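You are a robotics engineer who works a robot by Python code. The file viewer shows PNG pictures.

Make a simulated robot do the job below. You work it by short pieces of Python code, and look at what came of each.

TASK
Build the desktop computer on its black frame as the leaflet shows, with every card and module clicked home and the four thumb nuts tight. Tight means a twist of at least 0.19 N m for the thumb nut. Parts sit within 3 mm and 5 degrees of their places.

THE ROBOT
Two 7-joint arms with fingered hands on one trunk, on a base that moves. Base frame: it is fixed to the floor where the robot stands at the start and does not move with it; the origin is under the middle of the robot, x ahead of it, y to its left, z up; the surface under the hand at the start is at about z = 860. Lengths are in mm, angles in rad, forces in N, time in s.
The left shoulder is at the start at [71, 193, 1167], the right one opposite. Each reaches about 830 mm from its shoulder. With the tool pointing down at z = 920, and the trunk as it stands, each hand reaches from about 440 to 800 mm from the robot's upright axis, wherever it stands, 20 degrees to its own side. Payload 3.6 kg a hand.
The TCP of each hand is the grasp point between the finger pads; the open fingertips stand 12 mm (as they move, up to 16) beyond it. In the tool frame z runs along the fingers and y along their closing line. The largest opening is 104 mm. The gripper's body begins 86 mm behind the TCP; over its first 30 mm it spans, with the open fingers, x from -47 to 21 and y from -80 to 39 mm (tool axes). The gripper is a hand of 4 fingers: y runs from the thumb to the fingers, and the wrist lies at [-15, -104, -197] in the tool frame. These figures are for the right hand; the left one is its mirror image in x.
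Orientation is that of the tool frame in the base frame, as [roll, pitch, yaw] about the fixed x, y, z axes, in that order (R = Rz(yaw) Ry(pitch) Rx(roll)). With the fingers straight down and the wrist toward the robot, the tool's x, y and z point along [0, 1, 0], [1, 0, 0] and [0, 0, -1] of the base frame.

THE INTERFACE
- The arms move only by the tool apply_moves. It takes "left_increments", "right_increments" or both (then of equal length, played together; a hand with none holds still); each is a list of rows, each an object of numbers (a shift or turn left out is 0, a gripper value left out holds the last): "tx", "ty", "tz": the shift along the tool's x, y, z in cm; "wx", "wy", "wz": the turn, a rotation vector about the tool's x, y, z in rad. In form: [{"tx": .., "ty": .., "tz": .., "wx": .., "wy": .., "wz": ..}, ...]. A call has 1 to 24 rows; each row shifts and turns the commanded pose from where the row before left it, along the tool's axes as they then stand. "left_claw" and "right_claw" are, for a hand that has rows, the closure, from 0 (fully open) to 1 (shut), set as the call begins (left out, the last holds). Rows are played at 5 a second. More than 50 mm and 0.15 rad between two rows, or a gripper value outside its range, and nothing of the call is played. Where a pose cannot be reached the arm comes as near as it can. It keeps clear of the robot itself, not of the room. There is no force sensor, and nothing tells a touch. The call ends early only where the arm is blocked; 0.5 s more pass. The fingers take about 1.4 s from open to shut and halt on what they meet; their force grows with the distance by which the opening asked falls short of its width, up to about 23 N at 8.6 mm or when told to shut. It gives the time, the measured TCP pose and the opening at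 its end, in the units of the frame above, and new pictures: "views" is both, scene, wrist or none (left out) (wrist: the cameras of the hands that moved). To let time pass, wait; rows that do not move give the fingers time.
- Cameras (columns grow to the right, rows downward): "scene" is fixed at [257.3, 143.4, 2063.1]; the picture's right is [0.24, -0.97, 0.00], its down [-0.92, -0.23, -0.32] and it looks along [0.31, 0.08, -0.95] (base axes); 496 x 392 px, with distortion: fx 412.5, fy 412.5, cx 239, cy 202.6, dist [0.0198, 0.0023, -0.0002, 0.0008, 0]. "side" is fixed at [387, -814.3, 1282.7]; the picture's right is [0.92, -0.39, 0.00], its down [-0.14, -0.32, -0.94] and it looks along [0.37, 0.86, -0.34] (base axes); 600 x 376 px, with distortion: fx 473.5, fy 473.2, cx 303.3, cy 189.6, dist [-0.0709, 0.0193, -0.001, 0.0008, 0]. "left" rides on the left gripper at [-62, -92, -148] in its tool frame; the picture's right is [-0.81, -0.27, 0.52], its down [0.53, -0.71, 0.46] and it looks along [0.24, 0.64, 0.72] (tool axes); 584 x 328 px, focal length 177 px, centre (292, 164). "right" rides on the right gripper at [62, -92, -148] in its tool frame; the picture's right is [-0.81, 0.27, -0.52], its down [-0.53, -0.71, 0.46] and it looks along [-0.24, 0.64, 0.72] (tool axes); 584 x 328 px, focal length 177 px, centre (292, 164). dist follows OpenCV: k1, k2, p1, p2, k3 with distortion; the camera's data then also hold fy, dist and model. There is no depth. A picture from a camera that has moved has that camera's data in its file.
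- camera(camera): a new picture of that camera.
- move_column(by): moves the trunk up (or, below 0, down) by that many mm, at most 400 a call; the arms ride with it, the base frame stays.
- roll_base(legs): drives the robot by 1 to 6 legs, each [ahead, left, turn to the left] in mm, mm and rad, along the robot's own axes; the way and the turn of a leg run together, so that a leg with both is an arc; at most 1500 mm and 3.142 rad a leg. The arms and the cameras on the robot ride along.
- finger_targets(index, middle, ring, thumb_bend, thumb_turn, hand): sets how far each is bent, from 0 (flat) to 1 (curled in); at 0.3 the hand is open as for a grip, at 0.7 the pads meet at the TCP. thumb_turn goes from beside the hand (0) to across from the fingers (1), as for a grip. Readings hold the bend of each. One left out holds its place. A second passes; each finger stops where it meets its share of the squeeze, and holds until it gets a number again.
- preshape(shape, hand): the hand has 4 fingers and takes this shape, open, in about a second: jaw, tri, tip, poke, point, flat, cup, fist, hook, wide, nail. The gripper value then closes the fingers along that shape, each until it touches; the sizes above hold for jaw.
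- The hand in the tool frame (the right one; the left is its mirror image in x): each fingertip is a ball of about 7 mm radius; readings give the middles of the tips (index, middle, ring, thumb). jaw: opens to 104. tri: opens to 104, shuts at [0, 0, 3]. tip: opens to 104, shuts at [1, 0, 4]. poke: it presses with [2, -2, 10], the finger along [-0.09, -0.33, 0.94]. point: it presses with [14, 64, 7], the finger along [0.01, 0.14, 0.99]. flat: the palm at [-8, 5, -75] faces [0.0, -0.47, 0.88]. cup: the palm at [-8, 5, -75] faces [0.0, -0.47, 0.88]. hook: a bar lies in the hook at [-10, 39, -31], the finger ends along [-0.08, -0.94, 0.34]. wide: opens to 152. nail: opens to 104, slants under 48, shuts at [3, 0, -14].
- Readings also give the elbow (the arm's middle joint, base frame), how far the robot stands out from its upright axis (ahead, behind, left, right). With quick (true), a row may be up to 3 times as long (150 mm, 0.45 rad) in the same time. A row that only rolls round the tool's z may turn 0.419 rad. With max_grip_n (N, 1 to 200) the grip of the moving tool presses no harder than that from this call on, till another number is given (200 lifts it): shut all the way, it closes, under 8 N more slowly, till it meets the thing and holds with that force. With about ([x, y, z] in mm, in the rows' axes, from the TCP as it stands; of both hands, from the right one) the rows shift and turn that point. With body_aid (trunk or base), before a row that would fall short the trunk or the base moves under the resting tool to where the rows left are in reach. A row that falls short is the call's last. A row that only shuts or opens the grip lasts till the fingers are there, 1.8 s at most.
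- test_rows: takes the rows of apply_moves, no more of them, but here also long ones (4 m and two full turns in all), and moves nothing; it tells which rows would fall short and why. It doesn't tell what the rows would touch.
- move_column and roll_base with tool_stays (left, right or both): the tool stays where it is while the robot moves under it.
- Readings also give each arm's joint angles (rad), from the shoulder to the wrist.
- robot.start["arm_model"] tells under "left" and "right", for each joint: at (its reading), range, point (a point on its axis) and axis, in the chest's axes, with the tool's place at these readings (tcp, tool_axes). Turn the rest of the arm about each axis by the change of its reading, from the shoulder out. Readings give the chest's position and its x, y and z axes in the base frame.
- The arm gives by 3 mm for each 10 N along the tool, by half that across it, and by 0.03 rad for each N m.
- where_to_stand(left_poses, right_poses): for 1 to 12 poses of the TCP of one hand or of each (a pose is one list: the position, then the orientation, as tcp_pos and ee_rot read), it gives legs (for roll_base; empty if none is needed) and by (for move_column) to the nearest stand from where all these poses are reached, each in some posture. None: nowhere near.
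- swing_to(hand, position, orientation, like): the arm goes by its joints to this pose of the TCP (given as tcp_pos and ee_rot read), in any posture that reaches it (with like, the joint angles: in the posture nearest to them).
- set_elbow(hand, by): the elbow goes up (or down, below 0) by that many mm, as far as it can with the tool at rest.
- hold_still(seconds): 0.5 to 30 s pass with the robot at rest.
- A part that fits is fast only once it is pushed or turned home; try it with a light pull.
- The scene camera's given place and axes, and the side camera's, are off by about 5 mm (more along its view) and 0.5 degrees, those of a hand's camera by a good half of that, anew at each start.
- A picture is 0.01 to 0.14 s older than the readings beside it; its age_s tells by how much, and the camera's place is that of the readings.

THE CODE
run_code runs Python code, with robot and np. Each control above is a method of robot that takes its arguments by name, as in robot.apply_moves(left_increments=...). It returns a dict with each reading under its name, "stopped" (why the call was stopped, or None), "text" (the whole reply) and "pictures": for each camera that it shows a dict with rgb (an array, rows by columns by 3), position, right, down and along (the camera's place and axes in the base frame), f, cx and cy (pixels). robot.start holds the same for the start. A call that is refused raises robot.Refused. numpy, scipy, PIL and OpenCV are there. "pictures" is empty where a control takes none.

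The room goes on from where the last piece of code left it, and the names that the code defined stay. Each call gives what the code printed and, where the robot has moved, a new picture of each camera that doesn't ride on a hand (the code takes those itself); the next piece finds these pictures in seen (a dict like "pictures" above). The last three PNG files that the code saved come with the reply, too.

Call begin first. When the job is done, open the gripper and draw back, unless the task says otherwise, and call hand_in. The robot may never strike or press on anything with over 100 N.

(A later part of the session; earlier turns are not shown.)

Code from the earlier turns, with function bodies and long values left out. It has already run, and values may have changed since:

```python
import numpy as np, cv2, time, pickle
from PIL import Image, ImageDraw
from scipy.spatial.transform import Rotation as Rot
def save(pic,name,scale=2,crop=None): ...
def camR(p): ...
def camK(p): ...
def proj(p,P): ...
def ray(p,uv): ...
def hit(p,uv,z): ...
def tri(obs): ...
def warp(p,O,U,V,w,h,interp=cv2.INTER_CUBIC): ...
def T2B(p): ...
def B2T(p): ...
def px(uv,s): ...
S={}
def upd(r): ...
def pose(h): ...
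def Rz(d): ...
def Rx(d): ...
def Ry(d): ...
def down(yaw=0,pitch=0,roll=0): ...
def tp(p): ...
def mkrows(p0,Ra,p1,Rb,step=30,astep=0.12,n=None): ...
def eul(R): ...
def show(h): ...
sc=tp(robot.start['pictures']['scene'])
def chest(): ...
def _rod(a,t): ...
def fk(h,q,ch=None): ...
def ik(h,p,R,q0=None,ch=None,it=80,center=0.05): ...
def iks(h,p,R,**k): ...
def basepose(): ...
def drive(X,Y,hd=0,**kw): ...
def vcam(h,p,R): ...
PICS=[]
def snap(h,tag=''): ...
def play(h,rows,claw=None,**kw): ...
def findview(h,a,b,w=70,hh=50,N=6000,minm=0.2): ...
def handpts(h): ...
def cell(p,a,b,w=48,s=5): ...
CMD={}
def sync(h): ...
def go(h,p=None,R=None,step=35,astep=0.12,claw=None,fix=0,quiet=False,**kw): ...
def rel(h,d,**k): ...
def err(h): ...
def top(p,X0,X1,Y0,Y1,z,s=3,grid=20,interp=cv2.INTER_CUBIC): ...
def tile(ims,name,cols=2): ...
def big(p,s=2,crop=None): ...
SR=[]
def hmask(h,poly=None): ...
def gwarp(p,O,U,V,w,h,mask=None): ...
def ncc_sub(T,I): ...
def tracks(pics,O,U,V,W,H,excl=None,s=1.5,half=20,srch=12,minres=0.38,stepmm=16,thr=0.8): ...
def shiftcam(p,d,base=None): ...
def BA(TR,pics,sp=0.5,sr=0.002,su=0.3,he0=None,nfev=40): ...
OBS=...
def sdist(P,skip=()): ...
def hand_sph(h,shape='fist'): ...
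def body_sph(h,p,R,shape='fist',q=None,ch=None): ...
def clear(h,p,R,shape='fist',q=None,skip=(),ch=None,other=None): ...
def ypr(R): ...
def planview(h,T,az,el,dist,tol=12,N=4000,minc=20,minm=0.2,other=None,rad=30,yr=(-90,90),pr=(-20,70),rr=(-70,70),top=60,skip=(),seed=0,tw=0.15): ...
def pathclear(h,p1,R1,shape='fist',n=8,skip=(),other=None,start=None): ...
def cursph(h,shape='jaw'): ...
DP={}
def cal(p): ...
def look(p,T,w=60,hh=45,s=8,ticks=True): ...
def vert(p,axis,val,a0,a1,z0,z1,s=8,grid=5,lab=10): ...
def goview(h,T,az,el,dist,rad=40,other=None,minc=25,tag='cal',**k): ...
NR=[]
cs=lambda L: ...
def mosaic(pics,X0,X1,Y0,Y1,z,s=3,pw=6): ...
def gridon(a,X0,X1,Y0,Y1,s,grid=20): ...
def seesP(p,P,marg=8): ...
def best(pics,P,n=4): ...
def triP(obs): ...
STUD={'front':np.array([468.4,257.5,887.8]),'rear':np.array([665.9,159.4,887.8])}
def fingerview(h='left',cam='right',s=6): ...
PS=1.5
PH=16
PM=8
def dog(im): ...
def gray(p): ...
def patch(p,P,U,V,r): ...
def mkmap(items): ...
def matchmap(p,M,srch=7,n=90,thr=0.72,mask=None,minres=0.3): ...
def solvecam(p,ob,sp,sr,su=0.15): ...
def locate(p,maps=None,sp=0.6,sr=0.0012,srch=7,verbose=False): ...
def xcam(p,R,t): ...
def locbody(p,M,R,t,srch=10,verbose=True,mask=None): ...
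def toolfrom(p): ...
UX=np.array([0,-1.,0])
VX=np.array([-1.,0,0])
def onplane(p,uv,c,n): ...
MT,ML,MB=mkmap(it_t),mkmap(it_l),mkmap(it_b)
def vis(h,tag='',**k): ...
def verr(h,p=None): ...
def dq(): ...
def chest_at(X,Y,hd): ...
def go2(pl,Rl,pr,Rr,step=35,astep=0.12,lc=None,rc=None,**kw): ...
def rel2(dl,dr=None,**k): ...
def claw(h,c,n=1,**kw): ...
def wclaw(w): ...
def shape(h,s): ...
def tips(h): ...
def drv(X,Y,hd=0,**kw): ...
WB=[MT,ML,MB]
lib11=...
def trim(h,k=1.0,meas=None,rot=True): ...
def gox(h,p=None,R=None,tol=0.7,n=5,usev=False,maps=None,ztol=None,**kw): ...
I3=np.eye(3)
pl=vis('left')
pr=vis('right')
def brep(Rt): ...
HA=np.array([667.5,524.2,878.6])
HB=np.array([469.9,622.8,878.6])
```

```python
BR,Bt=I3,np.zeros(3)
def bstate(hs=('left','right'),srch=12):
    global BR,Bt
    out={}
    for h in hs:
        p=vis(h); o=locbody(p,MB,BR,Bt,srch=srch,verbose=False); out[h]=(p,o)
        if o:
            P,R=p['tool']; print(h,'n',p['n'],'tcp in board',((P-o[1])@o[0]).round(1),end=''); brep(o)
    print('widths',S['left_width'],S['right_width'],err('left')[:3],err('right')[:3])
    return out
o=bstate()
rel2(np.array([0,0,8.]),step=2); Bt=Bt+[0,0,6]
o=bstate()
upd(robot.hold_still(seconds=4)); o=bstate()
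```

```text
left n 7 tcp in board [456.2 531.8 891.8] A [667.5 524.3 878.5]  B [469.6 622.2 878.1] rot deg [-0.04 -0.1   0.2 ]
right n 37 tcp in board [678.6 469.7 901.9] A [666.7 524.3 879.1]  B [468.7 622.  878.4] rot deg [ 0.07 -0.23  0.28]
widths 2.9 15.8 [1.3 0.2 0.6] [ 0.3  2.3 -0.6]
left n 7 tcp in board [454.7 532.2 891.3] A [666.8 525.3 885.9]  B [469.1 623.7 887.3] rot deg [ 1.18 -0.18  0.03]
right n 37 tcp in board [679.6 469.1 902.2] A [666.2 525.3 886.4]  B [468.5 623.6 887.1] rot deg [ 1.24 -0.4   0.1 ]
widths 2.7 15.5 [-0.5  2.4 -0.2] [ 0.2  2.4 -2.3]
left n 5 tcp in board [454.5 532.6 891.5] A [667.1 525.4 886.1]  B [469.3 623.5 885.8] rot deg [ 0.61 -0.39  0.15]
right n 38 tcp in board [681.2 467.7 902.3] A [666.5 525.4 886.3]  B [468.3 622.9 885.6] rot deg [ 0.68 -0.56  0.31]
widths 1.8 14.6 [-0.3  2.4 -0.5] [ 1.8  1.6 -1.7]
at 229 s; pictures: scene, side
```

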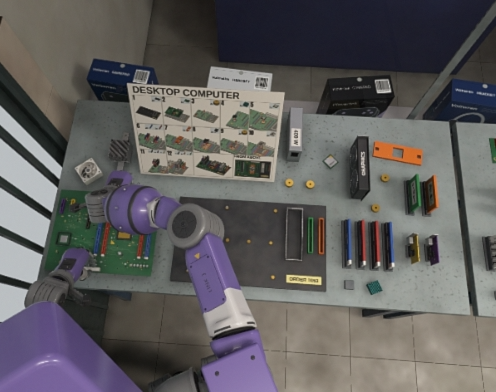

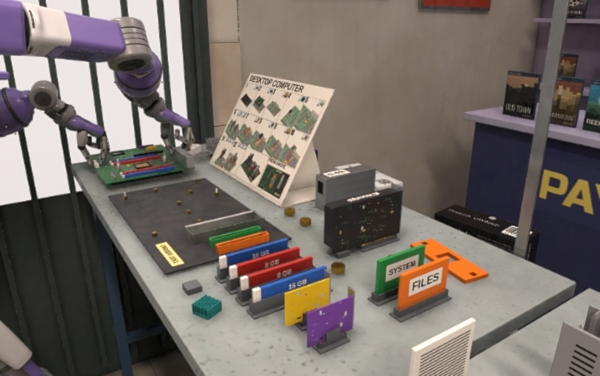

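```python
for i in range(2):
    upd(robot.hold_still(seconds=4)); o=bstate(); print(S['left_fingertips'],S['right_fingertips'])
```

```text
left n 7 tcp in board [454.8 533.4 891.5] A [667.  525.6 886.7]  B [468.6 622.7 887. ] rot deg [ 1.33 -0.57  0.43]
right n 38 tcp in board [681.2 467.8 902.2] A [666.5 525.6 887. ]  B [468.1 622.5 886.5] rot deg [ 1.4  -0.82  0.48]
widths 1.7 14.5 [-0.3  2.4 -0.5] [ 1.7  1.8 -1.8]
[[-8.1, 6.3, 3.5], [7.2, 6.5, 4.0], [25.2, -4.6, -66.5], [0.0, -10.7, 3.4]] [[8.0, 14.2, 3.0], [-9.2, 14.8, 3.0], [-25.3, -4.0, -66.1], [-0.3, -17.3, 3.4]]
left n 5 tcp in board [457.1 538.3 891.6] A [664.8 523.9 885.6]  B [465.1 618.2 884.7] rot deg [-0.18 -0.18  1.24]
right n 39 tcp in board [680.  468.6 902.5] A [665.1 523.9 885.6]  B [465.5 618.3 884.2] rot deg [-0.14 -0.32  1.23]
widths 0.8 14.7 [-0.3  2.8 -0.5] [ 0.9  2.  -1.4]
[[-15.7, 5.4, 4.7], [6.0, 5.3, 2.3], [25.2, -4.6, -66.5], [-3.8, -13.9, 2.4]] [[8.0, 14.2, 3.0], [-9.2, 14.8, 3.0], [-25.3, -4.0, -66.1], [-0.3, -17.3, 3.4]]
at 237 s; pictures: scene, side
```

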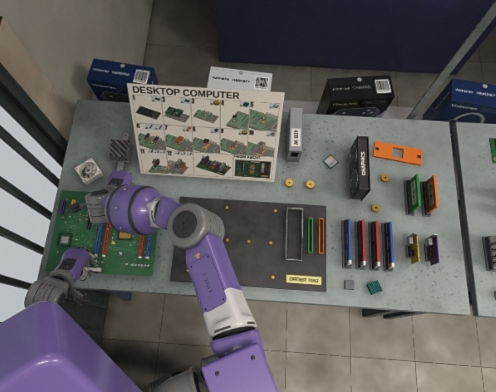

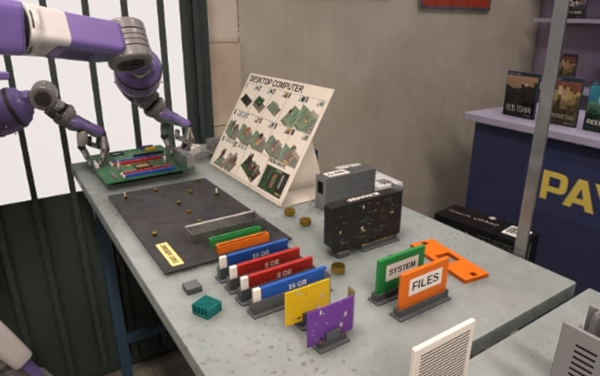

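```python
rel2(np.array([0,0,-8.]),step=4); Bt=Bt*0
o=bstate(srch=16); print(S['left_fingertips'],S['right_fingertips'])
tile([big(o['left'][0],4,(200,120,400,260))],'a.png')
go2(None,None,None,None,lc=wclaw(30),rc=wclaw(42))
o=bstate(srch=16); print(S['left_fingertips'],S['right_fingertips'])
```

```text
locate: few 3
left n 0 tcp in board [455.1 536.2 890.1] A [666.8 524.1 878.5]  B [467.3 618.7 878.4] rot deg [-0.06  0.02  1.13]
right n 38 tcp in board [680.2 465.4 904.4] A [666.1 524.1 879.2]  B [466.6 618.7 878.4] rot deg [ 0.08 -0.26  1.13]
widths 0.5 14.7 [-0.1  0.4 -0.3] [1.3 0.  0.9]
[[-13.4, 5.6, 3.6], [5.9, 5.9, 3.7], [25.1, -3.7, -64.8], [-3.5, -12.0, 2.6]] [[8.0, 14.2, 3.0], [-9.2, 14.8, 3.0], [-25.3, -4.0, -66.1], [-0.3, -17.3, 3.4]]
left n 4 tcp in board [454.2 535.8 891.6] A [667.7 523.7 878.3]  B [468.4 618.7 877.5] rot deg [-0.14 -0.16  1.05]
right n 39 tcp in board [680.5 471.7 902. ] A [666.2 523.8 879.2]  B [466.6 618.5 878.4] rot deg [ 0.04 -0.26  1.14]
widths 31.9 42.5 [-0.2  0.1  0.4] [ 1.3  2.9 -0.3]
[[-7.8, 22.8, 4.0], [9.8, 23.0, 4.0], [24.7, -7.3, -56.7], [-0.2, -23.7, 3.0]] [[8.8, 28.7, 3.8], [-8.4, 27.6, 4.4], [-25.2, -7.6, -55.6], [-0.5, -29.9, 2.9]]
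at 239 s; pictures: scene, side, a.png
```

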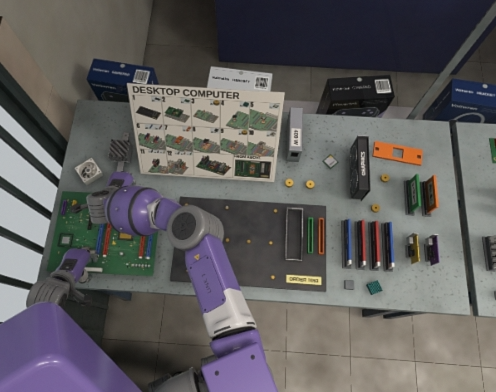

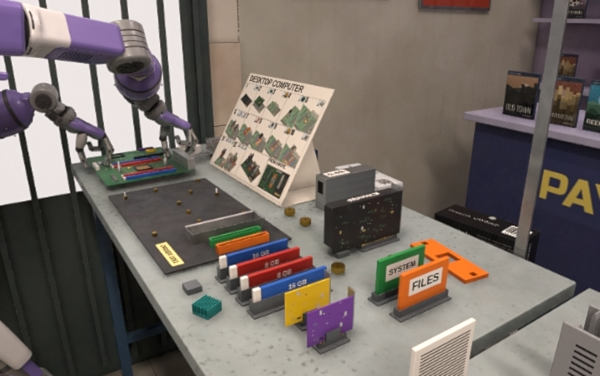

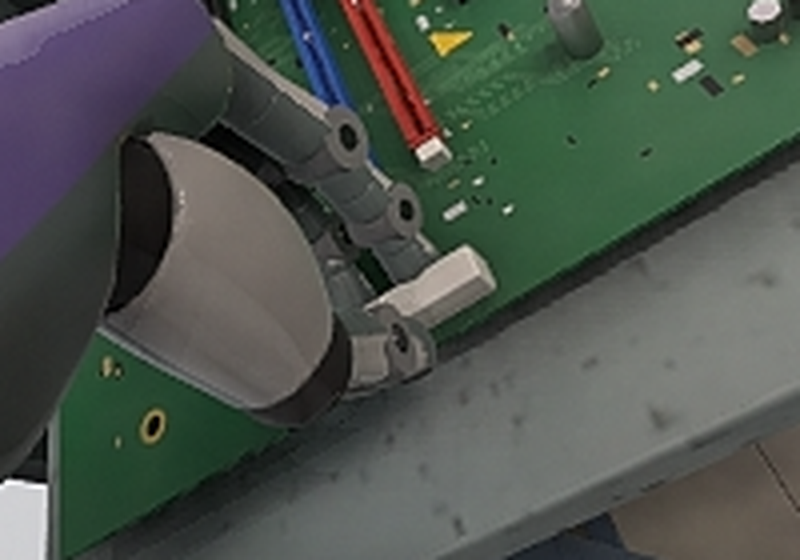

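```python
lib12 = r'''
def occluded(c,P,boxes):
    t=np.linspace(0,1,60)[:,None]**2*0.7; Q=P+(c-P)*t
    for b in boxes:
        if ((Q>np.array(b[::2])-3)&(Q<np.array(b[1::2])+3)).all(1).any(): return True
    return False
def tablemap(pics,boxes,step=16,X=(412,1005),Y=(-535,680),minres=0.5):
    items=[]; e=PH/PS+2; pics=[cal(p) for p in pics]
    for x in np.arange(X[0],X[1],step):
        for y in np.arange(Y[0],Y[1],step):
            P=np.array([x,y,860.]); cs=np.array([P+a*e*UX+b*e*VX for a in(-1,1) for b in(-1,1)]); cand=[]
            if any(b[0]-e<x<b[1]+e and b[2]-e<y<b[3]+e for b in boxes): continue
            for p in pics:
                if (P-p['position'])@p['along']<30: continue
                q=proj(p,cs)
                if q.min()<2 or q[:,0].max()>581 or q[:,1].max()>325 or not MASKS[p['h']][q[:,1].astype(int),q[:,0].astype(int)].all(): continue
                res=np.linalg.svd(np.array([q[1]-q[0],q[2]-q[0]]))[1][1]/(2*e)
                if res>minres: cand.append((res,p))
            cand.sort(key=lambda a:-a[0])
            for res,p in cand[:5]:
                if any(occluded(p['position'],c,boxes) for c in cs): continue
                col=warp(p,P-e*UX-e*VX,UX,VX,int(2*e),int(2*e)).astype(float); g=col.mean(2)
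                if g.mean()<85 or g.min()<0.55*g.mean() or g.max()>1.3*g.mean() or (col.max(2)-col.min(2)).max()>26: continue
                T=patch(p,P,UX,VX,PH+PM)[PM:-PM,PM:-PM]
                gx=np.gradient(T,axis=1);gy=np.gradient(T,axis=0); ev=np.linalg.eigvalsh([[(gx*gx).sum(),(gx*gy).sum()],[(gx*gy).sum(),(gy*gy).sum()]])
                if ev[0]>0.25*ev[1] and T.std()>1.2: items.append((P,UX,VX,T))
                break
    return items
MASKS={h:hmask(h) for h in('left','right')}
'''
open('lib12.py','w').write(lib12); exec(lib12)
t=time.time()
bx=[b for k,b in OBS.items() if k not in('table','wall','pole','next')]+[(758,1020,15,445,860,1130)]; bx[0]=(435,698,-145,308,860,867)
items=tablemap([PICS[k] for k in DP if PICS[k]['tag']!='leaf'],bx); print(len(items),time.time()-t)
MT=mkmap(items); WORLD=[MT,ML]
im=top(sc,400,1020,-560,700,860,s=1.2,grid=0); d=ImageDraw.Draw(im)
for P in MT['P']: u=(700-P[1])*1.2;v=(1020-P[0])*1.2; d.ellipse([u-2,v-2,u+2,v+2],fill='red')
im.save('a.png')
BR,Bt=o['right'][1]
o=bstate()
```

```text
243 2.093656301498413
left n 19 tcp in board [454.2 535.8 891.6] A [667.  523.8 878.6]  B [467.6 618.6 877.8] rot deg [-0.1  -0.17  1.08]
right n 37 tcp in board [680.5 471.7 901.9] A [666.  523.9 879.3]  B [466.5 618.5 878.5] rot deg [ 0.05 -0.27  1.15]
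widths 31.9 42.5 [-0.2  0.1  0.4] [ 1.3  2.9 -0.3]
at 239 s; pictures: a.png
```

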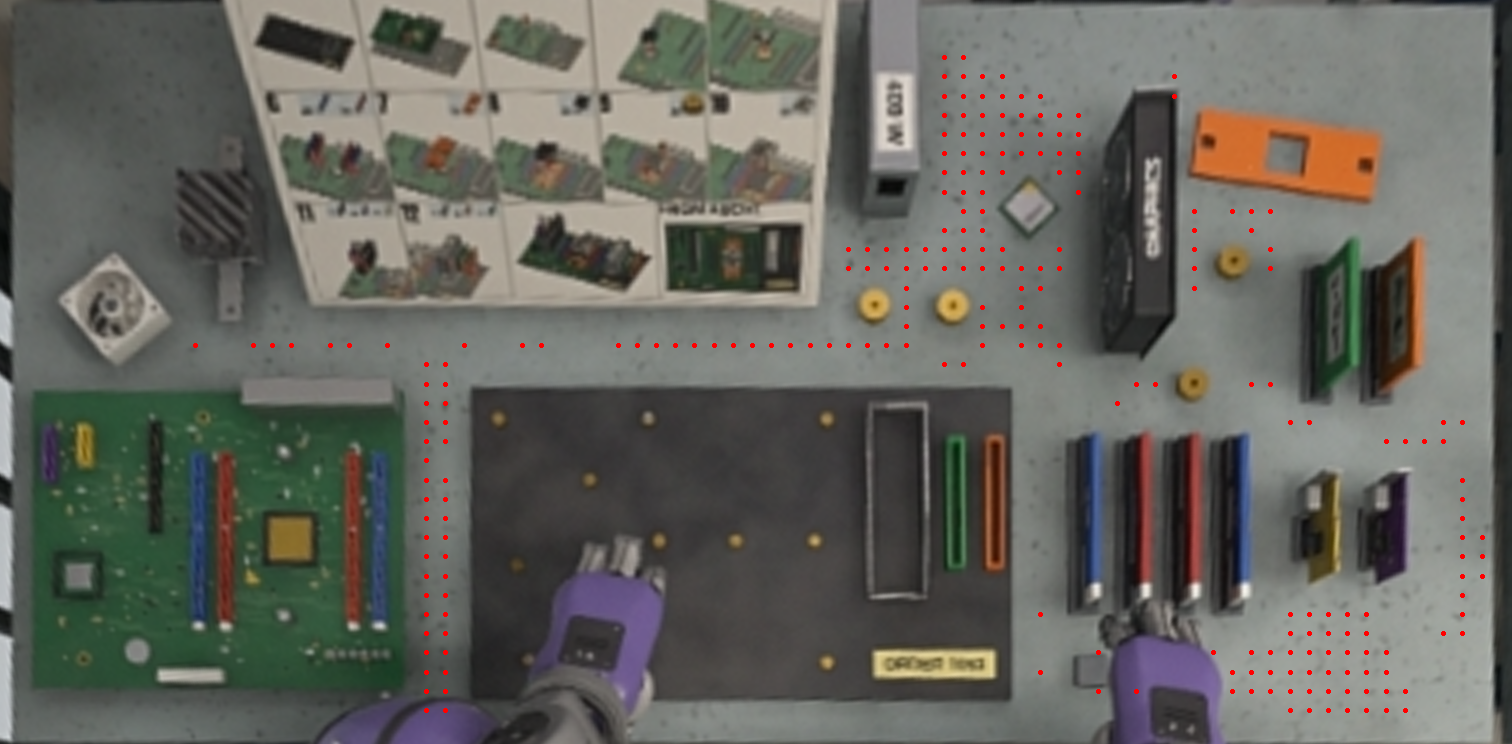

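```python
rel2(np.array([0,-1,-0.8]),[-1.5,-4,0]); o=bstate()
go2(None,None,None,None,lc=1,rc=1,max_grip_n=12); upd(robot.hold_still(seconds=1.5)); o=bstate(); print(S['left_fingertips'],S['right_fingertips'])
rel2(np.array([0,0,8.]),step=2); Bt=Bt+[0,0,6]
for i in range(4):
    o=bstate(); print(S['left_fingertips'],S['right_fingertips'],S['clock']); upd(robot.hold_still(seconds=3))
o=bstate()
```

```text
left n 17 tcp in board [455.5 534.1 890.9] A [666.7 524.  878.8]  B [467.3 618.8 878.7] rot deg [-0.02 -0.01  1.08]
right n 39 tcp in board [676.  464.8 901.7] A [666.3 524.  879.1]  B [466.8 618.8 878.6] rot deg [ 0.05 -0.17  1.1 ]
widths 30.7 42.5 [-0.2  0.7  1.6] [ 0.5  1.7 -1.6]
left n 17 tcp in board [456.5 532.4 892.3] A [666.6 523.9 878.4]  B [467.  618.6 877.8] rot deg [-0.16 -0.08  1.13]
right n 38 tcp in board [676.2 464.9 901.8] A [666.  524.1 879.1]  B [466.4 618.6 878.5] rot deg [ 0.08 -0.21  1.17]
widths 5.5 16.9 [ 1.6 -1.5  1.1] [ 0.5  1.9 -1.5]
[[-7.6, 7.2, 4.0], [9.4, 6.7, 4.7], [25.5, -4.8, -64.7], [-0.1, -13.8, 3.2]] [[8.2, 16.4, 4.6], [-8.9, 16.0, 4.5], [-25.1, -4.3, -66.0], [0.1, -17.0, 3.3]]
left n 18 tcp in board [457.  533.4 890.6] A [666.1 525.4 884.6]  B [466.6 620.2 883.2] rot deg [ 0.39 -0.6   1.13]
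right n 36 tcp in board [679.1 464.1 902.2] A [665.5 525.5 884.9]  B [465.9 620.  882.9] rot deg [ 0.49 -0.81  1.18]
widths 5.7 16.5 [ 0.4  0.5 -2.3] [ 1.   2.3 -2.7]
[[-7.6, 7.2, 4.0], [9.4, 6.7, 4.7], [25.1, -3.9, -66.5], [0.3, -13.1, 1.8]] [[8.9, 15.2, 2.4], [-9.5, 16.1, 4.4], [-25.1, -4.3, -66.0], [0.9, -16.8, 3.6]] 244.7
left n 15 tcp in board [457.  533.5 890.5] A [666.  525.2 883.9]  B [466.6 620.  882.5] rot deg [-0.01 -0.41  1.08]
right n 35 tcp in board [679.1 464.2 902.2] A [665.5 525.2 884.3]  B [465.9 619.7 882. ] rot deg [ 0.15 -0.74  1.2 ]
widths 5.7 16.5 [ 0.4  0.5 -2.5] [ 1.   2.3 -3. ]
[[-9.1, 6.7, 3.6], [9.0, 7.3, 4.4], [25.1, -3.9, -66.5], [0.3, -13.1, 1.8]] [[7.7, 14.8, 3.7], [-9.5, 16.1, 4.4], [-25.1, -4.3, -66.0], [0.9, -16.8, 3.6]] 247.7
left n 14 tcp in board [457.  533.6 890.4] A [666.1 525.1 883.7]  B [466.7 620.  882.4] rot deg [-0.08 -0.34  1.07]
right n 34 tcp in board [679.  464.4 902.3] A [665.6 525.1 884. ]  B [466.  619.6 882. ] rot deg [ 0.09 -0.63  1.19]
widths 5.7 16.5 [ 0.4  0.5 -2.6] [ 0.9  2.3 -3.1]
[[-9.1, 6.7, 3.6], [9.0, 7.3, 4.4], [25.1, -3.9, -66.5], [0.3, -13.1, 1.8]] [[7.7, 14.8, 3.7], [-9.5, 16.1, 4.4], [-25.1, -4.3, -66.0], [0.9, -16.8, 3.6]] 250.7
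left n 20 tcp in board [456.6 533.6 891. ] A [666.3 525.4 884.7]  B [466.6 619.7 883.7] rot deg [ 1.02 -0.79  1.24]
right n 35 tcp in board [679.1 464.4 902.3] A [665.5 525.6 885.1]  B [465.7 619.6 883.5] rot deg [ 1.09 -1.01  1.31]
widths 4.6 16.5 [ 0.1  0.1 -2.5] [ 0.9  2.4 -3.1]
[[-8.0, 7.7, 4.4], [9.0, 7.3, 4.4], [25.1, -3.9, -66.5], [0.5, -13.5, 3.4]] [[8.7, 15.2, 4.0], [-9.5, 16.1, 4.4], [-25.1, -4.3, -66.0], [0.9, -16.8, 3.6]] 253.7
left n 18 tcp in board [456.5 533.7 890.6] A [666.2 525.3 884.5]  B [466.6 619.7 883.4] rot deg [ 0.68 -0.64  1.23]
right n 35 tcp in board [679.  464.4 902.3] A [665.7 525.4 884.7]  B [465.9 619.6 883. ] rot deg [ 0.76 -0.86  1.27]
widths 5.2 16.5 [ 0.1  0.2 -2.5] [ 1.   2.4 -3.1]
at 257 s; pictures: scene, side
```

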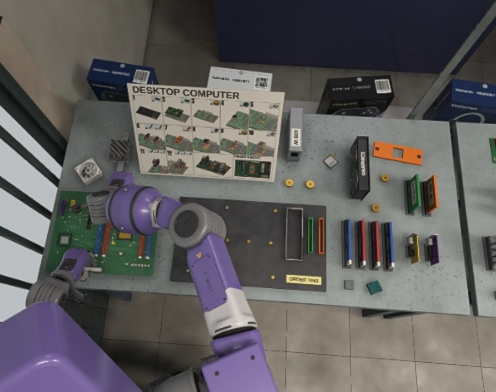

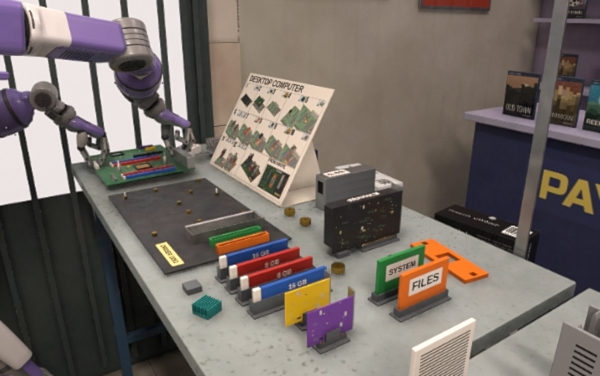

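```python
rel2(np.array([0,0,20.]),step=4); Bt=Bt+[0,0,20]
o=bstate(); BR,Bt=o['right'][1]
def bdrive(dX,dY):
    global BR,Bt
    x,y,a=basepose(); c0={h:CMD[h] for h in CMD}; drive(x+dX,y+dY,a); x2,y2,a2=basepose(); D=Rz(a2-a)
    f=lambda P: np.array([x2,y2,0])+D@(P-[x,y,0])
    for h in c0: CMD[h]=(f(c0[h][0]),D@c0[h][1])
    BR,Bt=D@BR,f(Bt)
bdrive(0,-80); o=bstate(); print(S['clock'])
```

```text
left n 7 tcp in board [456.  535.3 891.2] A [666.4 525.2 905.7]  B [466.9 619.9 904.4] rot deg [ 0.6  -0.67  1.13]
right n 36 tcp in board [679.2 464.3 901.1] A [665.9 525.3 906.1]  B [466.3 619.8 904.2] rot deg [ 0.76 -0.94  1.19]
widths 5.6 17.3 [ 0.2  2.1 -1.4] [ 1.8  2.4 -2.7]
base [103.2 161.7  26.1]
left n 9 tcp in board [457.2 535.7 890.7] A [666.6 444.3 906.9]  B [467.  538.7 905.9] rot deg [ 0.94 -0.72  1.21]
right n 53 tcp in board [680.8 464.8 900.1] A [665.9 444.2 907.2]  B [466.2 538.6 905.7] rot deg [ 0.87 -0.85  1.22]
widths 5.7 17.3 [-5.2  4.1 -1. ] [-3.4  7.2 -2.5]
260.0
at 260 s; pictures: scene, side
```

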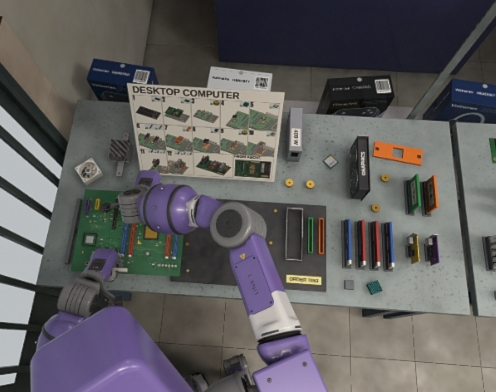

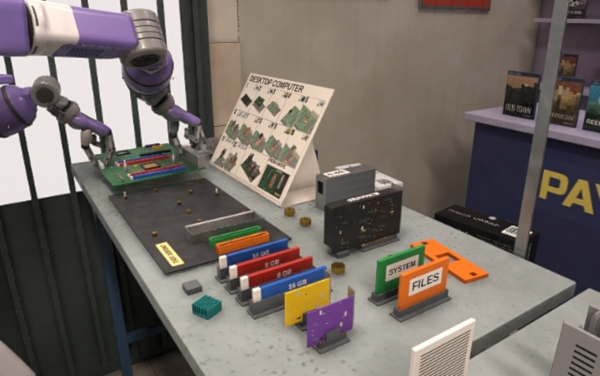

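```python
CMD['left']=(pose('left')[0]-[0.2,2.1,-1.4],down()); CMD['right']=(pose('right')[0]-[1.8,2.4,-2.7],down())
BR,Bt=o['right'][1]
lib13 = r'''
def drv(X,Y,hd=0,**kw):
    "drive, keeping the commanded poses in step with the arms"
    e={h:(pose(h)[1].T@(CMD[h][0]-pose(h)[0]),pose(h)[1].T@CMD[h][1]) for h in CMD}
    r=drive(X,Y,hd,**kw)
    for h in e: P,R=pose(h); CMD[h]=(P+R@e[h][0],R@e[h][1])
    return r
'''
open('lib13.py','w').write(lib13); exec(lib13)
def bdrive(dX,dY):
    global BR,Bt
    x,y,a=basepose(); P0,Ra=pose('right'); drv(x+dX,y+dY,a); P1,Rb=pose('right'); D=Rb@Ra.T
    BR,Bt=D@BR,P1+D@(Bt-P0)
bdrive(0,-283); o=bstate(srch=14); print(S['clock']); print(STUD)
tile([big(o['left'][0],2),big(o['right'][0],2)],'a.png',1)
```

```text
base [  95.5 -121.2   26.5]
left n 104 tcp in board [455.7 535.7 891.7] A [664.3 164.4 907.1]  B [464.7 258.8 906.4] rot deg [ 1.42 -0.91  1.22]
right n 69 tcp in board [678.6 465.7 901. ] A [663.9 164.1 907.4]  B [464.2 258.3 906.5] rot deg [ 1.42 -0.96  1.27]
widths 6.1 17.4 [ 0.2  2.1 -1.4] [ 1.8  2.4 -2.7]
262.9
{'front': array([468.4, 257.5, 887.8]), 'rear': array([665.9, 159.4, 887.8])}
at 263 s; pictures: scene, side, a.png
```

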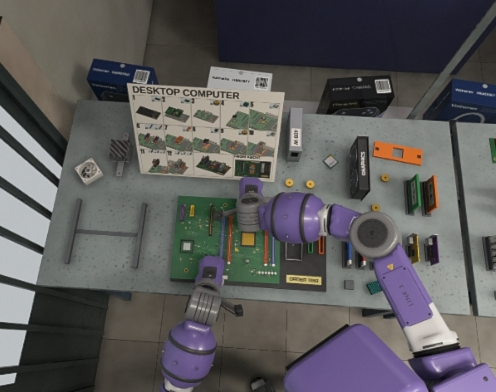

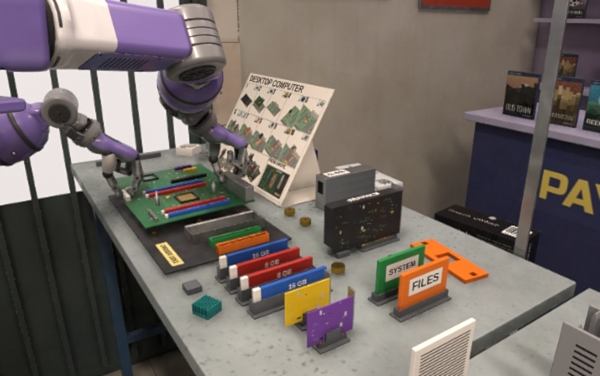

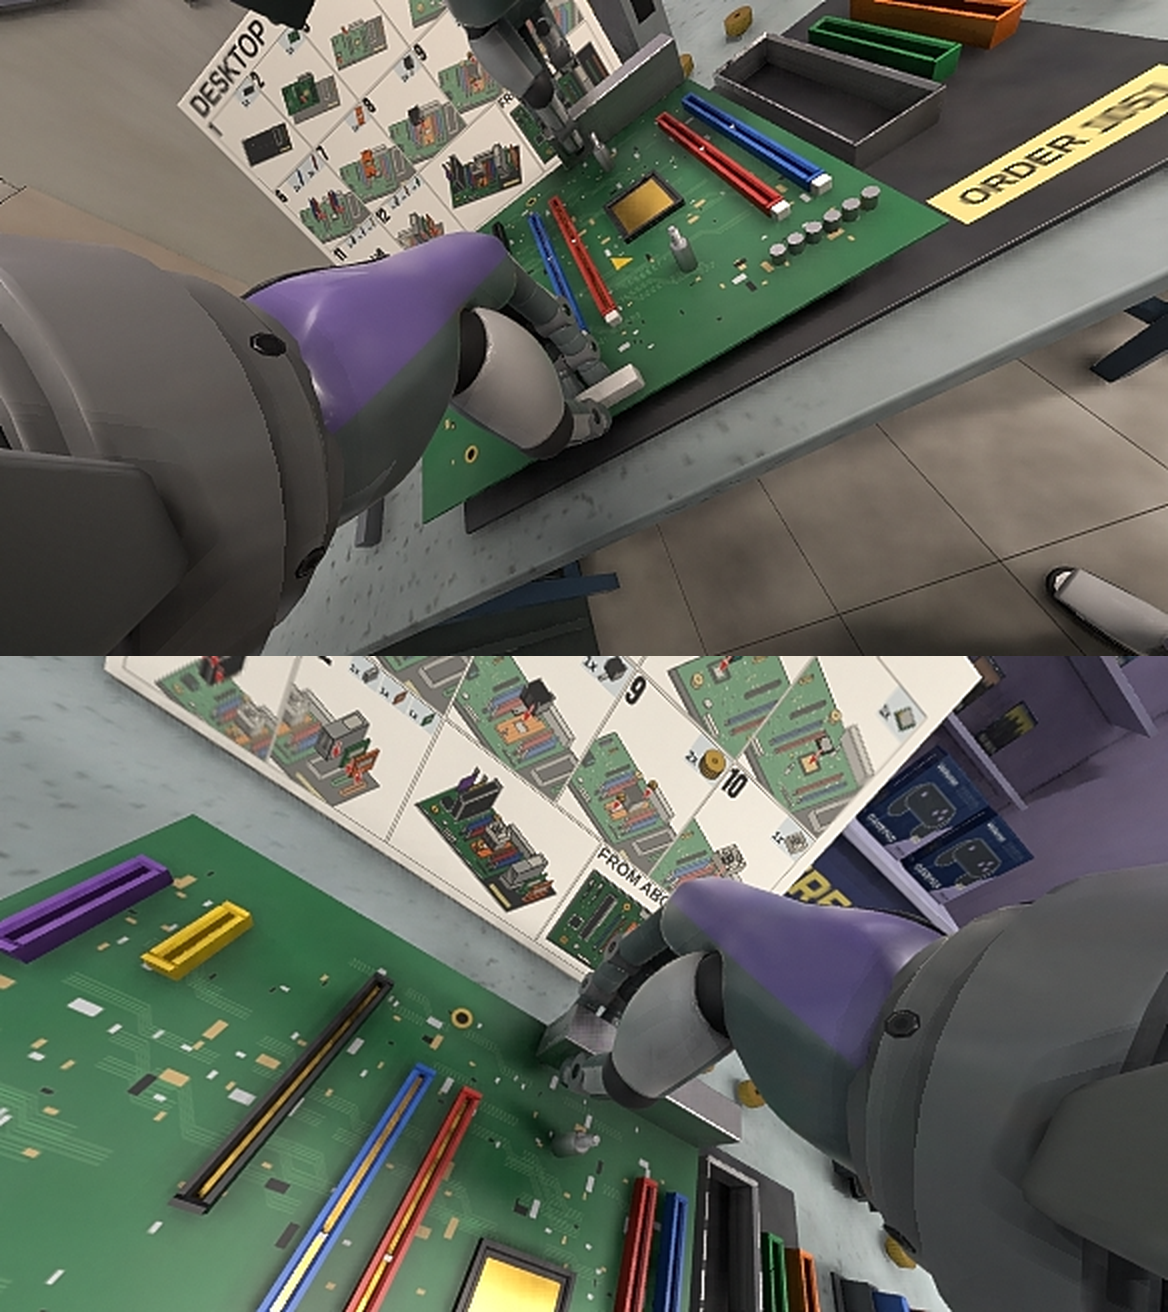

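```python
def bavg(o):
    L=[v[1] for v in o.values() if v[1] is not None]
    R=Rot.from_matrix(np.array([l[0] for l in L])).mean().as_matrix(); m=(HA+HB)/2
    c=np.mean([l[0]@m+l[1] for l in L],0); return R,c-R@m
def btarget(z):
    a=np.degrees(np.arctan2(*(STUD['rear']-STUD['front'])[1::-1])-np.arctan2(*(HA-HB)[1::-1])); R=Rz(a)
    c=(STUD['rear']+STUD['front'])/2; c[2]=z; return R,c-R@(HA+HB)/2
def bservo(z,k=1.0,rk=1.0):
    global BR,Bt
    R,t=btarget(z); m=(HA+HB)/2; rv=Rot.from_matrix(R@BR.T).as_rotvec(); D=Rot.from_rotvec(rv*k).as_matrix(); Dr=Rot.from_rotvec(rv*k*rk).as_matrix()
    c0=BR@m+Bt; c1=c0+k*(R@m+t-c0)
    go2(c1+D@(CMD['left'][0]-c0),Dr@CMD['left'][1],c1+D@(CMD['right'][0]-c0),Dr@CMD['right'][1],step=4)
    BR=D@BR; Bt=c1-BR@m
def bmeas():
    global BR,Bt
    o=bstate(); BR,Bt=bavg(o); ea=BR@HA+Bt-STUD['rear']; eb=BR@HB+Bt-STUD['front']; print('  => errA',ea.round(1),'errB',eb.round(1)); return o,ea,eb
BR,Bt=bavg(o)
bservo(895); o,ea,eb=bmeas()
for i in range(6):
    if max(np.linalg.norm(ea[:2]),np.linalg.norm(eb[:2]))<0.7 and max(ea[2],eb[2])<6.5: break
    bservo(892.8,0.7,0.5); o,ea,eb=bmeas()
```

```text
left n 100 tcp in board [456.1 534.3 891.4] A [666.9 158.6 895.3]  B [469.3 257.3 894.5] rot deg [ 0.06 -0.26 -0.03]
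right n 58 tcp in board [678.5 464.4 901.8] A [666.4 158.4 895.7]  B [468.7 256.8 894.8] rot deg [ 0.05 -0.29  0.05]
widths 5.9 17.4 [ 0.2  0.8 -2. ] [ 2.3 -0.1 -3. ]
  => errA [ 0.7 -0.9  7.7] errB [ 0.6 -0.5  6.9]
left n 101 tcp in board [456.8 536.  893.1] A [665.9 159.9 893.2]  B [468.3 258.5 894.3] rot deg [ 0.38  0.13 -0.01]
right n 58 tcp in board [677.  465.  901.9] A [665.5 159.7 893.4]  B [467.8 258.1 894. ] rot deg [0.33 0.   0.05]
widths 5.9 17.4 [ 1.3  2.9 -0.3] [ 0.5  1.4 -3.3]
  => errA [-0.2  0.4  5.5] errB [-0.3  0.8  6.3]
left n 101 tcp in board [457.2 534.4 891.6] A [666.1 160.1 893.2]  B [468.  257.6 893.7] rot deg [ 0.54 -0.12  0.31]
right n 56 tcp in board [678.2 465.8 903. ] A [665.9 159.9 893.5]  B [467.6 257.  893.4] rot deg [ 0.55 -0.29  0.42]
widths 6.0 16.7 [ 1.3  1.  -1.7] [ 1.4  2.5 -1.7]
  => errA [0.1 0.6 5.6] errB [-0.6 -0.2  5.8]
at 266 s; pictures: scene, side
```

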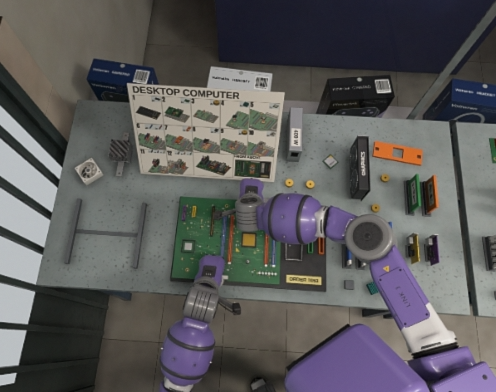

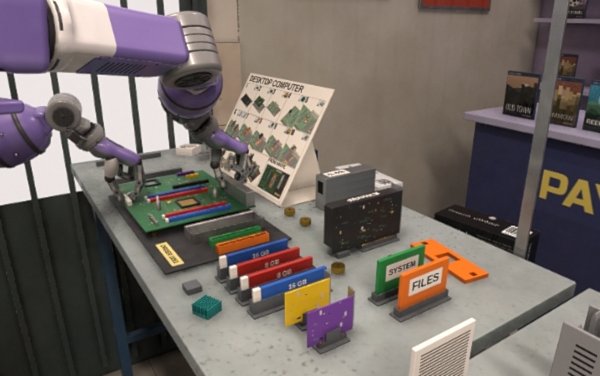

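```python
rel2(np.array([0.2,-0.2,-6.]),step=1.5); Bt=Bt+[0,0,-5]; o,ea,eb=bmeas()
tile([look(o['left'][0],BR@HB+Bt,20,15,16),look(o['right'][0],BR@HA+Bt,20,15,16)],'a.png')
```

```text
left n 101 tcp in board [457.6 535.1 891.3] A [666.1 159.9 888. ]  B [468.1 257.5 888.7] rot deg [ 0.86 -0.21  0.29]
right n 56 tcp in board [678.3 463.6 901.2] A [666.  159.8 888.1]  B [467.8 257.2 888.5] rot deg [ 0.88 -0.3   0.36]
widths 5.5 16.7 [ 1.6  2.  -1.5] [ 2.3  0.9 -2.4]
  => errA [0.2 0.5 0.2] errB [-0.5 -0.1  0.8]
at 267 s; pictures: scene, side, a.png
```

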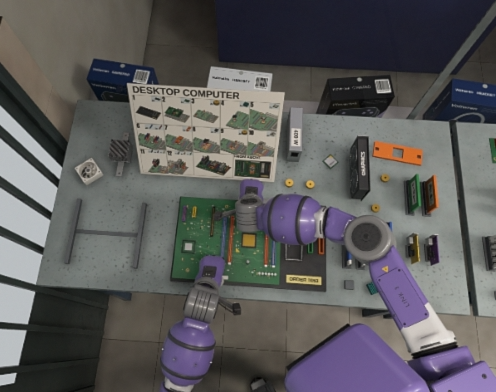

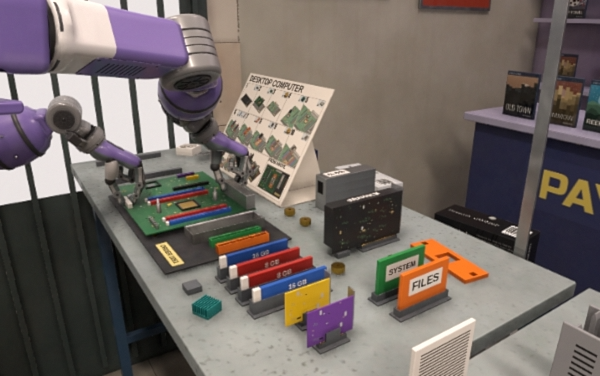

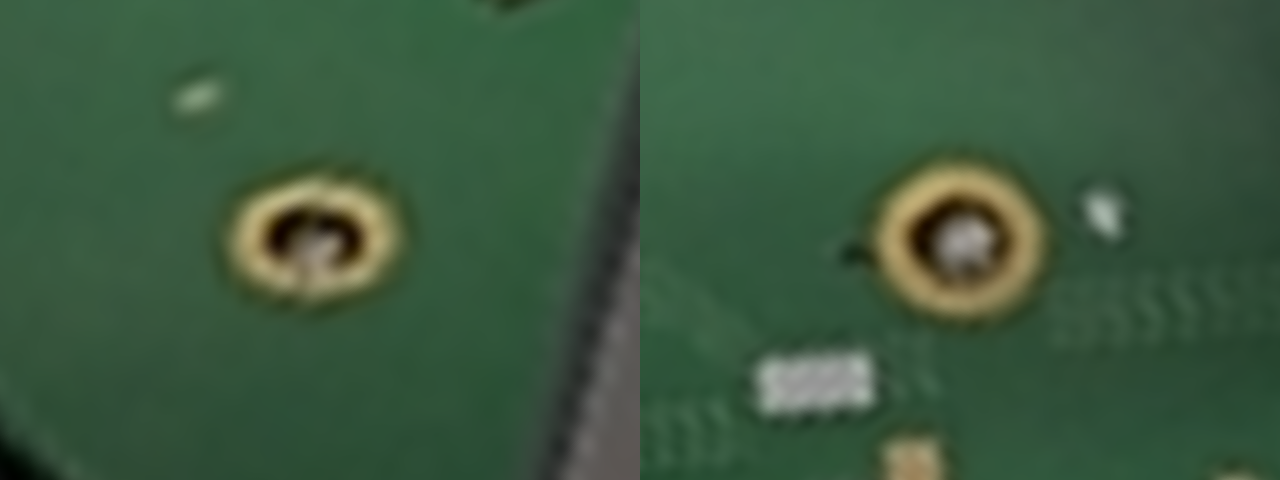

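```python
rel2(np.array([0,0,-6.]),step=1.5); Bt=Bt+[0,0,-5.5]; o,ea,eb=bmeas()
rel2(np.array([0,0,-6.]),step=1.5); Bt=Bt+[0,0,-4]; o,ea,eb=bmeas()
tile([look(o['left'][0],BR@HB+Bt,20,15,16),look(o['right'][0],BR@HA+Bt,20,15,16)],'a.png')
```

```text
left n 99 tcp in board [456.7 536.3 892.2] A [666.4 160.  881.9]  B [468.2 257.5 882.6] rot deg [0.4  0.01 0.34]
right n 54 tcp in board [679.  464.8 902.6] A [666.  159.8 882.3]  B [467.8 257.1 883.1] rot deg [0.44 0.02 0.38]
widths 5.7 16.7 [ 0.8  2.9 -0.1] [ 2.3  2.5 -1.3]
  => errA [ 0.3  0.5 -5.7] errB [-0.4 -0.2 -4.9]
left n 98 tcp in board [455.2 534.6 892.1] A [667.1 159.9 879.9]  B [468.9 257.3 879.3] rot deg [ 0.03 -0.2   0.34]
right n 54 tcp in board [678.6 463.6 901.1] A [666.8 159.7 880.1]  B [468.5 256.9 879.5] rot deg [-0.01 -0.16  0.41]
widths 5.7 17.4 [0.7 1.9 3.3] [2.1 1.4 1.8]
  => errA [ 1.   0.4 -7.8] errB [ 0.3 -0.4 -8.4]
at 269 s; pictures: scene, side, a.png
```

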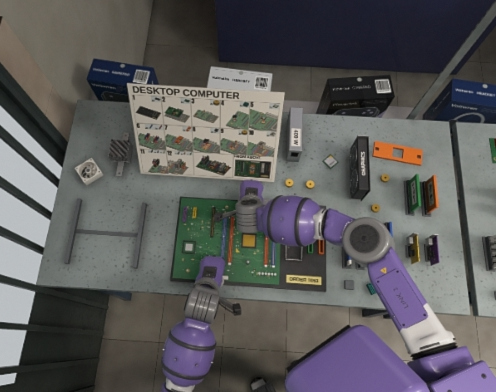

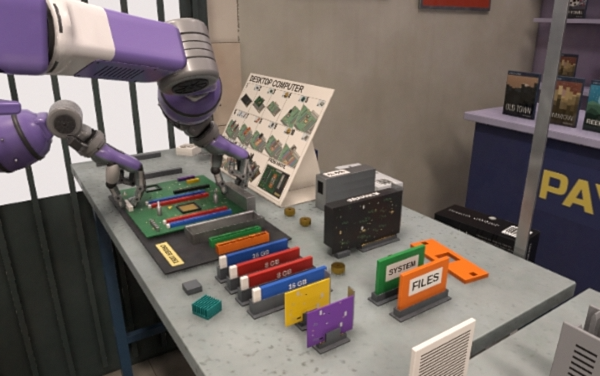

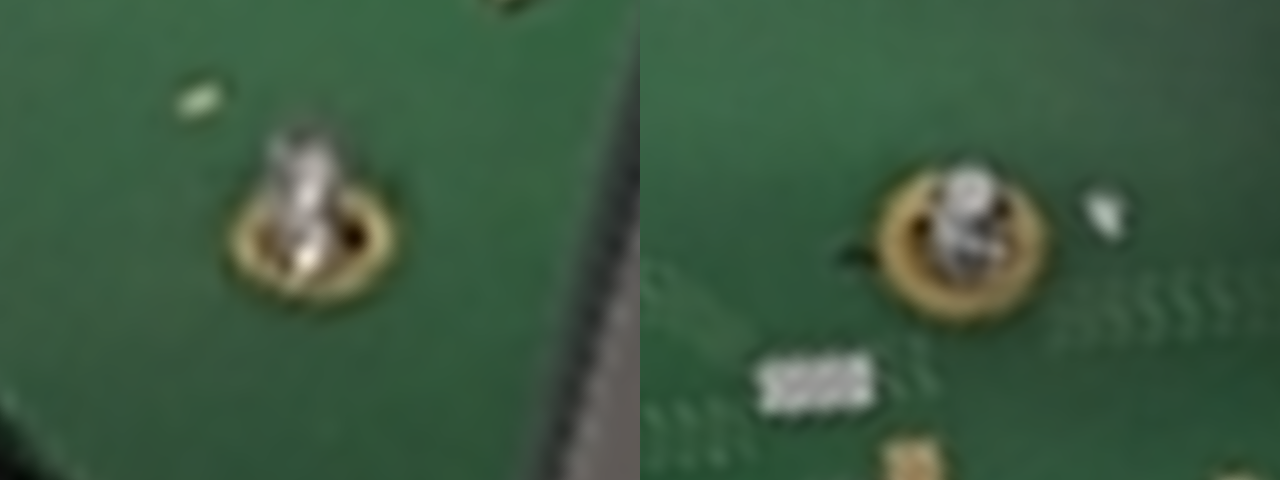

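```python
rel2(np.array([0,0,2.]))
go2(None,None,None,None,lc=wclaw(30),rc=wclaw(42))
rel2(np.array([0,0,40.]),step=10); o,ea,eb=bmeas()
rel2(np.array([60,0,60.]),[-60,-100,80])
o,ea,eb=bmeas()
drv(80,0,0); show('left'); show('right')
```

```text
left n 108 tcp in board [456.4 532.1 930.6] A [666.9 159.8 879.8]  B [468.9 257.6 879.1] rot deg [-0.1  -0.15  0.24]
right n 75 tcp in board [678.4 462.8 940.3] A [666.6 159.7 880. ]  B [468.4 257.  879.4] rot deg [-0.01 -0.18  0.38]
widths 29.7 41.0 [ 1.  -0.1  0.2] [ 1.5  0.6 -0.8]
  => errA [ 0.9  0.3 -7.9] errB [ 0.2 -0.2 -8.6]
left n 127 tcp in board [515.4 531.6 989.8] A [666.8 160.  879.9]  B [468.5 257.2 879.4] rot deg [ 0.05 -0.17  0.4 ]
right n 96 tcp in board [ 617.   364.3 1018.4] A [666.9 159.9 879.6]  B [468.7 257.3 878.8] rot deg [-0.14 -0.17  0.34]
widths 29.7 41.0 [ 0.2 -1.2 -0.8] [ 1.3  1.3 -2.3]
  => errA [ 1.   0.6 -8. ] errB [ 0.2 -0.2 -8.7]
base [81.8  2.1  0.1]
left pos [582.9  71.9 991.3] ypr [-27.6  -1.4  -1.2] w 29.7 q [0.867, 0.377, -0.543, 1.871, 0.583, -1.536, 0.232] elb [ 306.  293. 1053.] t 277.1
right pos [ 601.2 -123.6 1019.3] ypr [-27.6  -0.9  -1.2] w 41.0 q [2.016, 0.543, -2.004, 1.836, 1.011, -1.382, 1.894] elb [ 392. -331. 1318.] t 277.1
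at 277 s; pictures: scene, side
```

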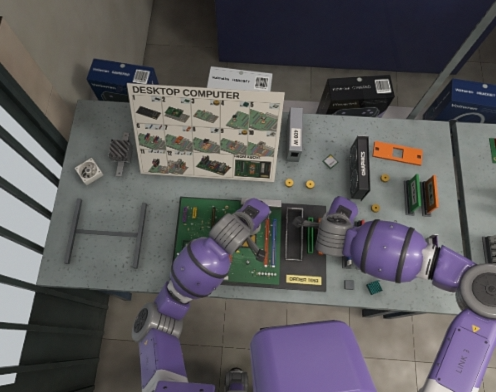

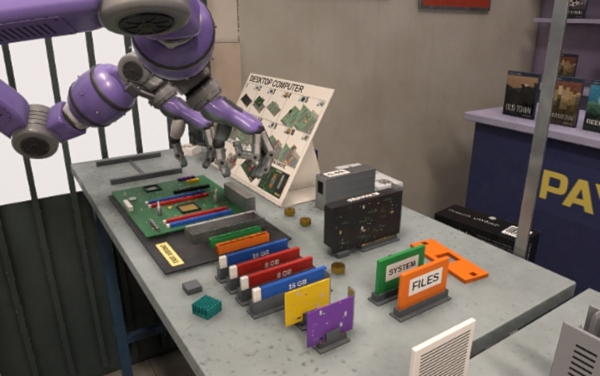

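```python
BR0,Bt0=BR.copy(),Bt.copy()
for k in ('board','io'): OBS.pop(k)
OBS.update(board=(443,690,-6,301,860,889),io=(665,689,-4,117,860,912),post1=(495,508,80,95,860,912),post2=(625,638,80,95,860,912),foam=(450,685,375,655,860,877))
ims=[]
for P in ([759,-27,873],[760,-93,873],[797,-322,873],[697,-290,873]):
    for p in best(SR+NR,P,4): ims.append(top(p,P[0]-22,P[0]+22,P[1]-22,P[1]+22,873,s=8,grid=5))
tile(ims,'a.png',4)
tile([vert(cal(NR[1]),'x',760,-115,-5,850,890,s=12)],'b.png')
```

```text
at 277 s; pictures: a.png, b.png
```

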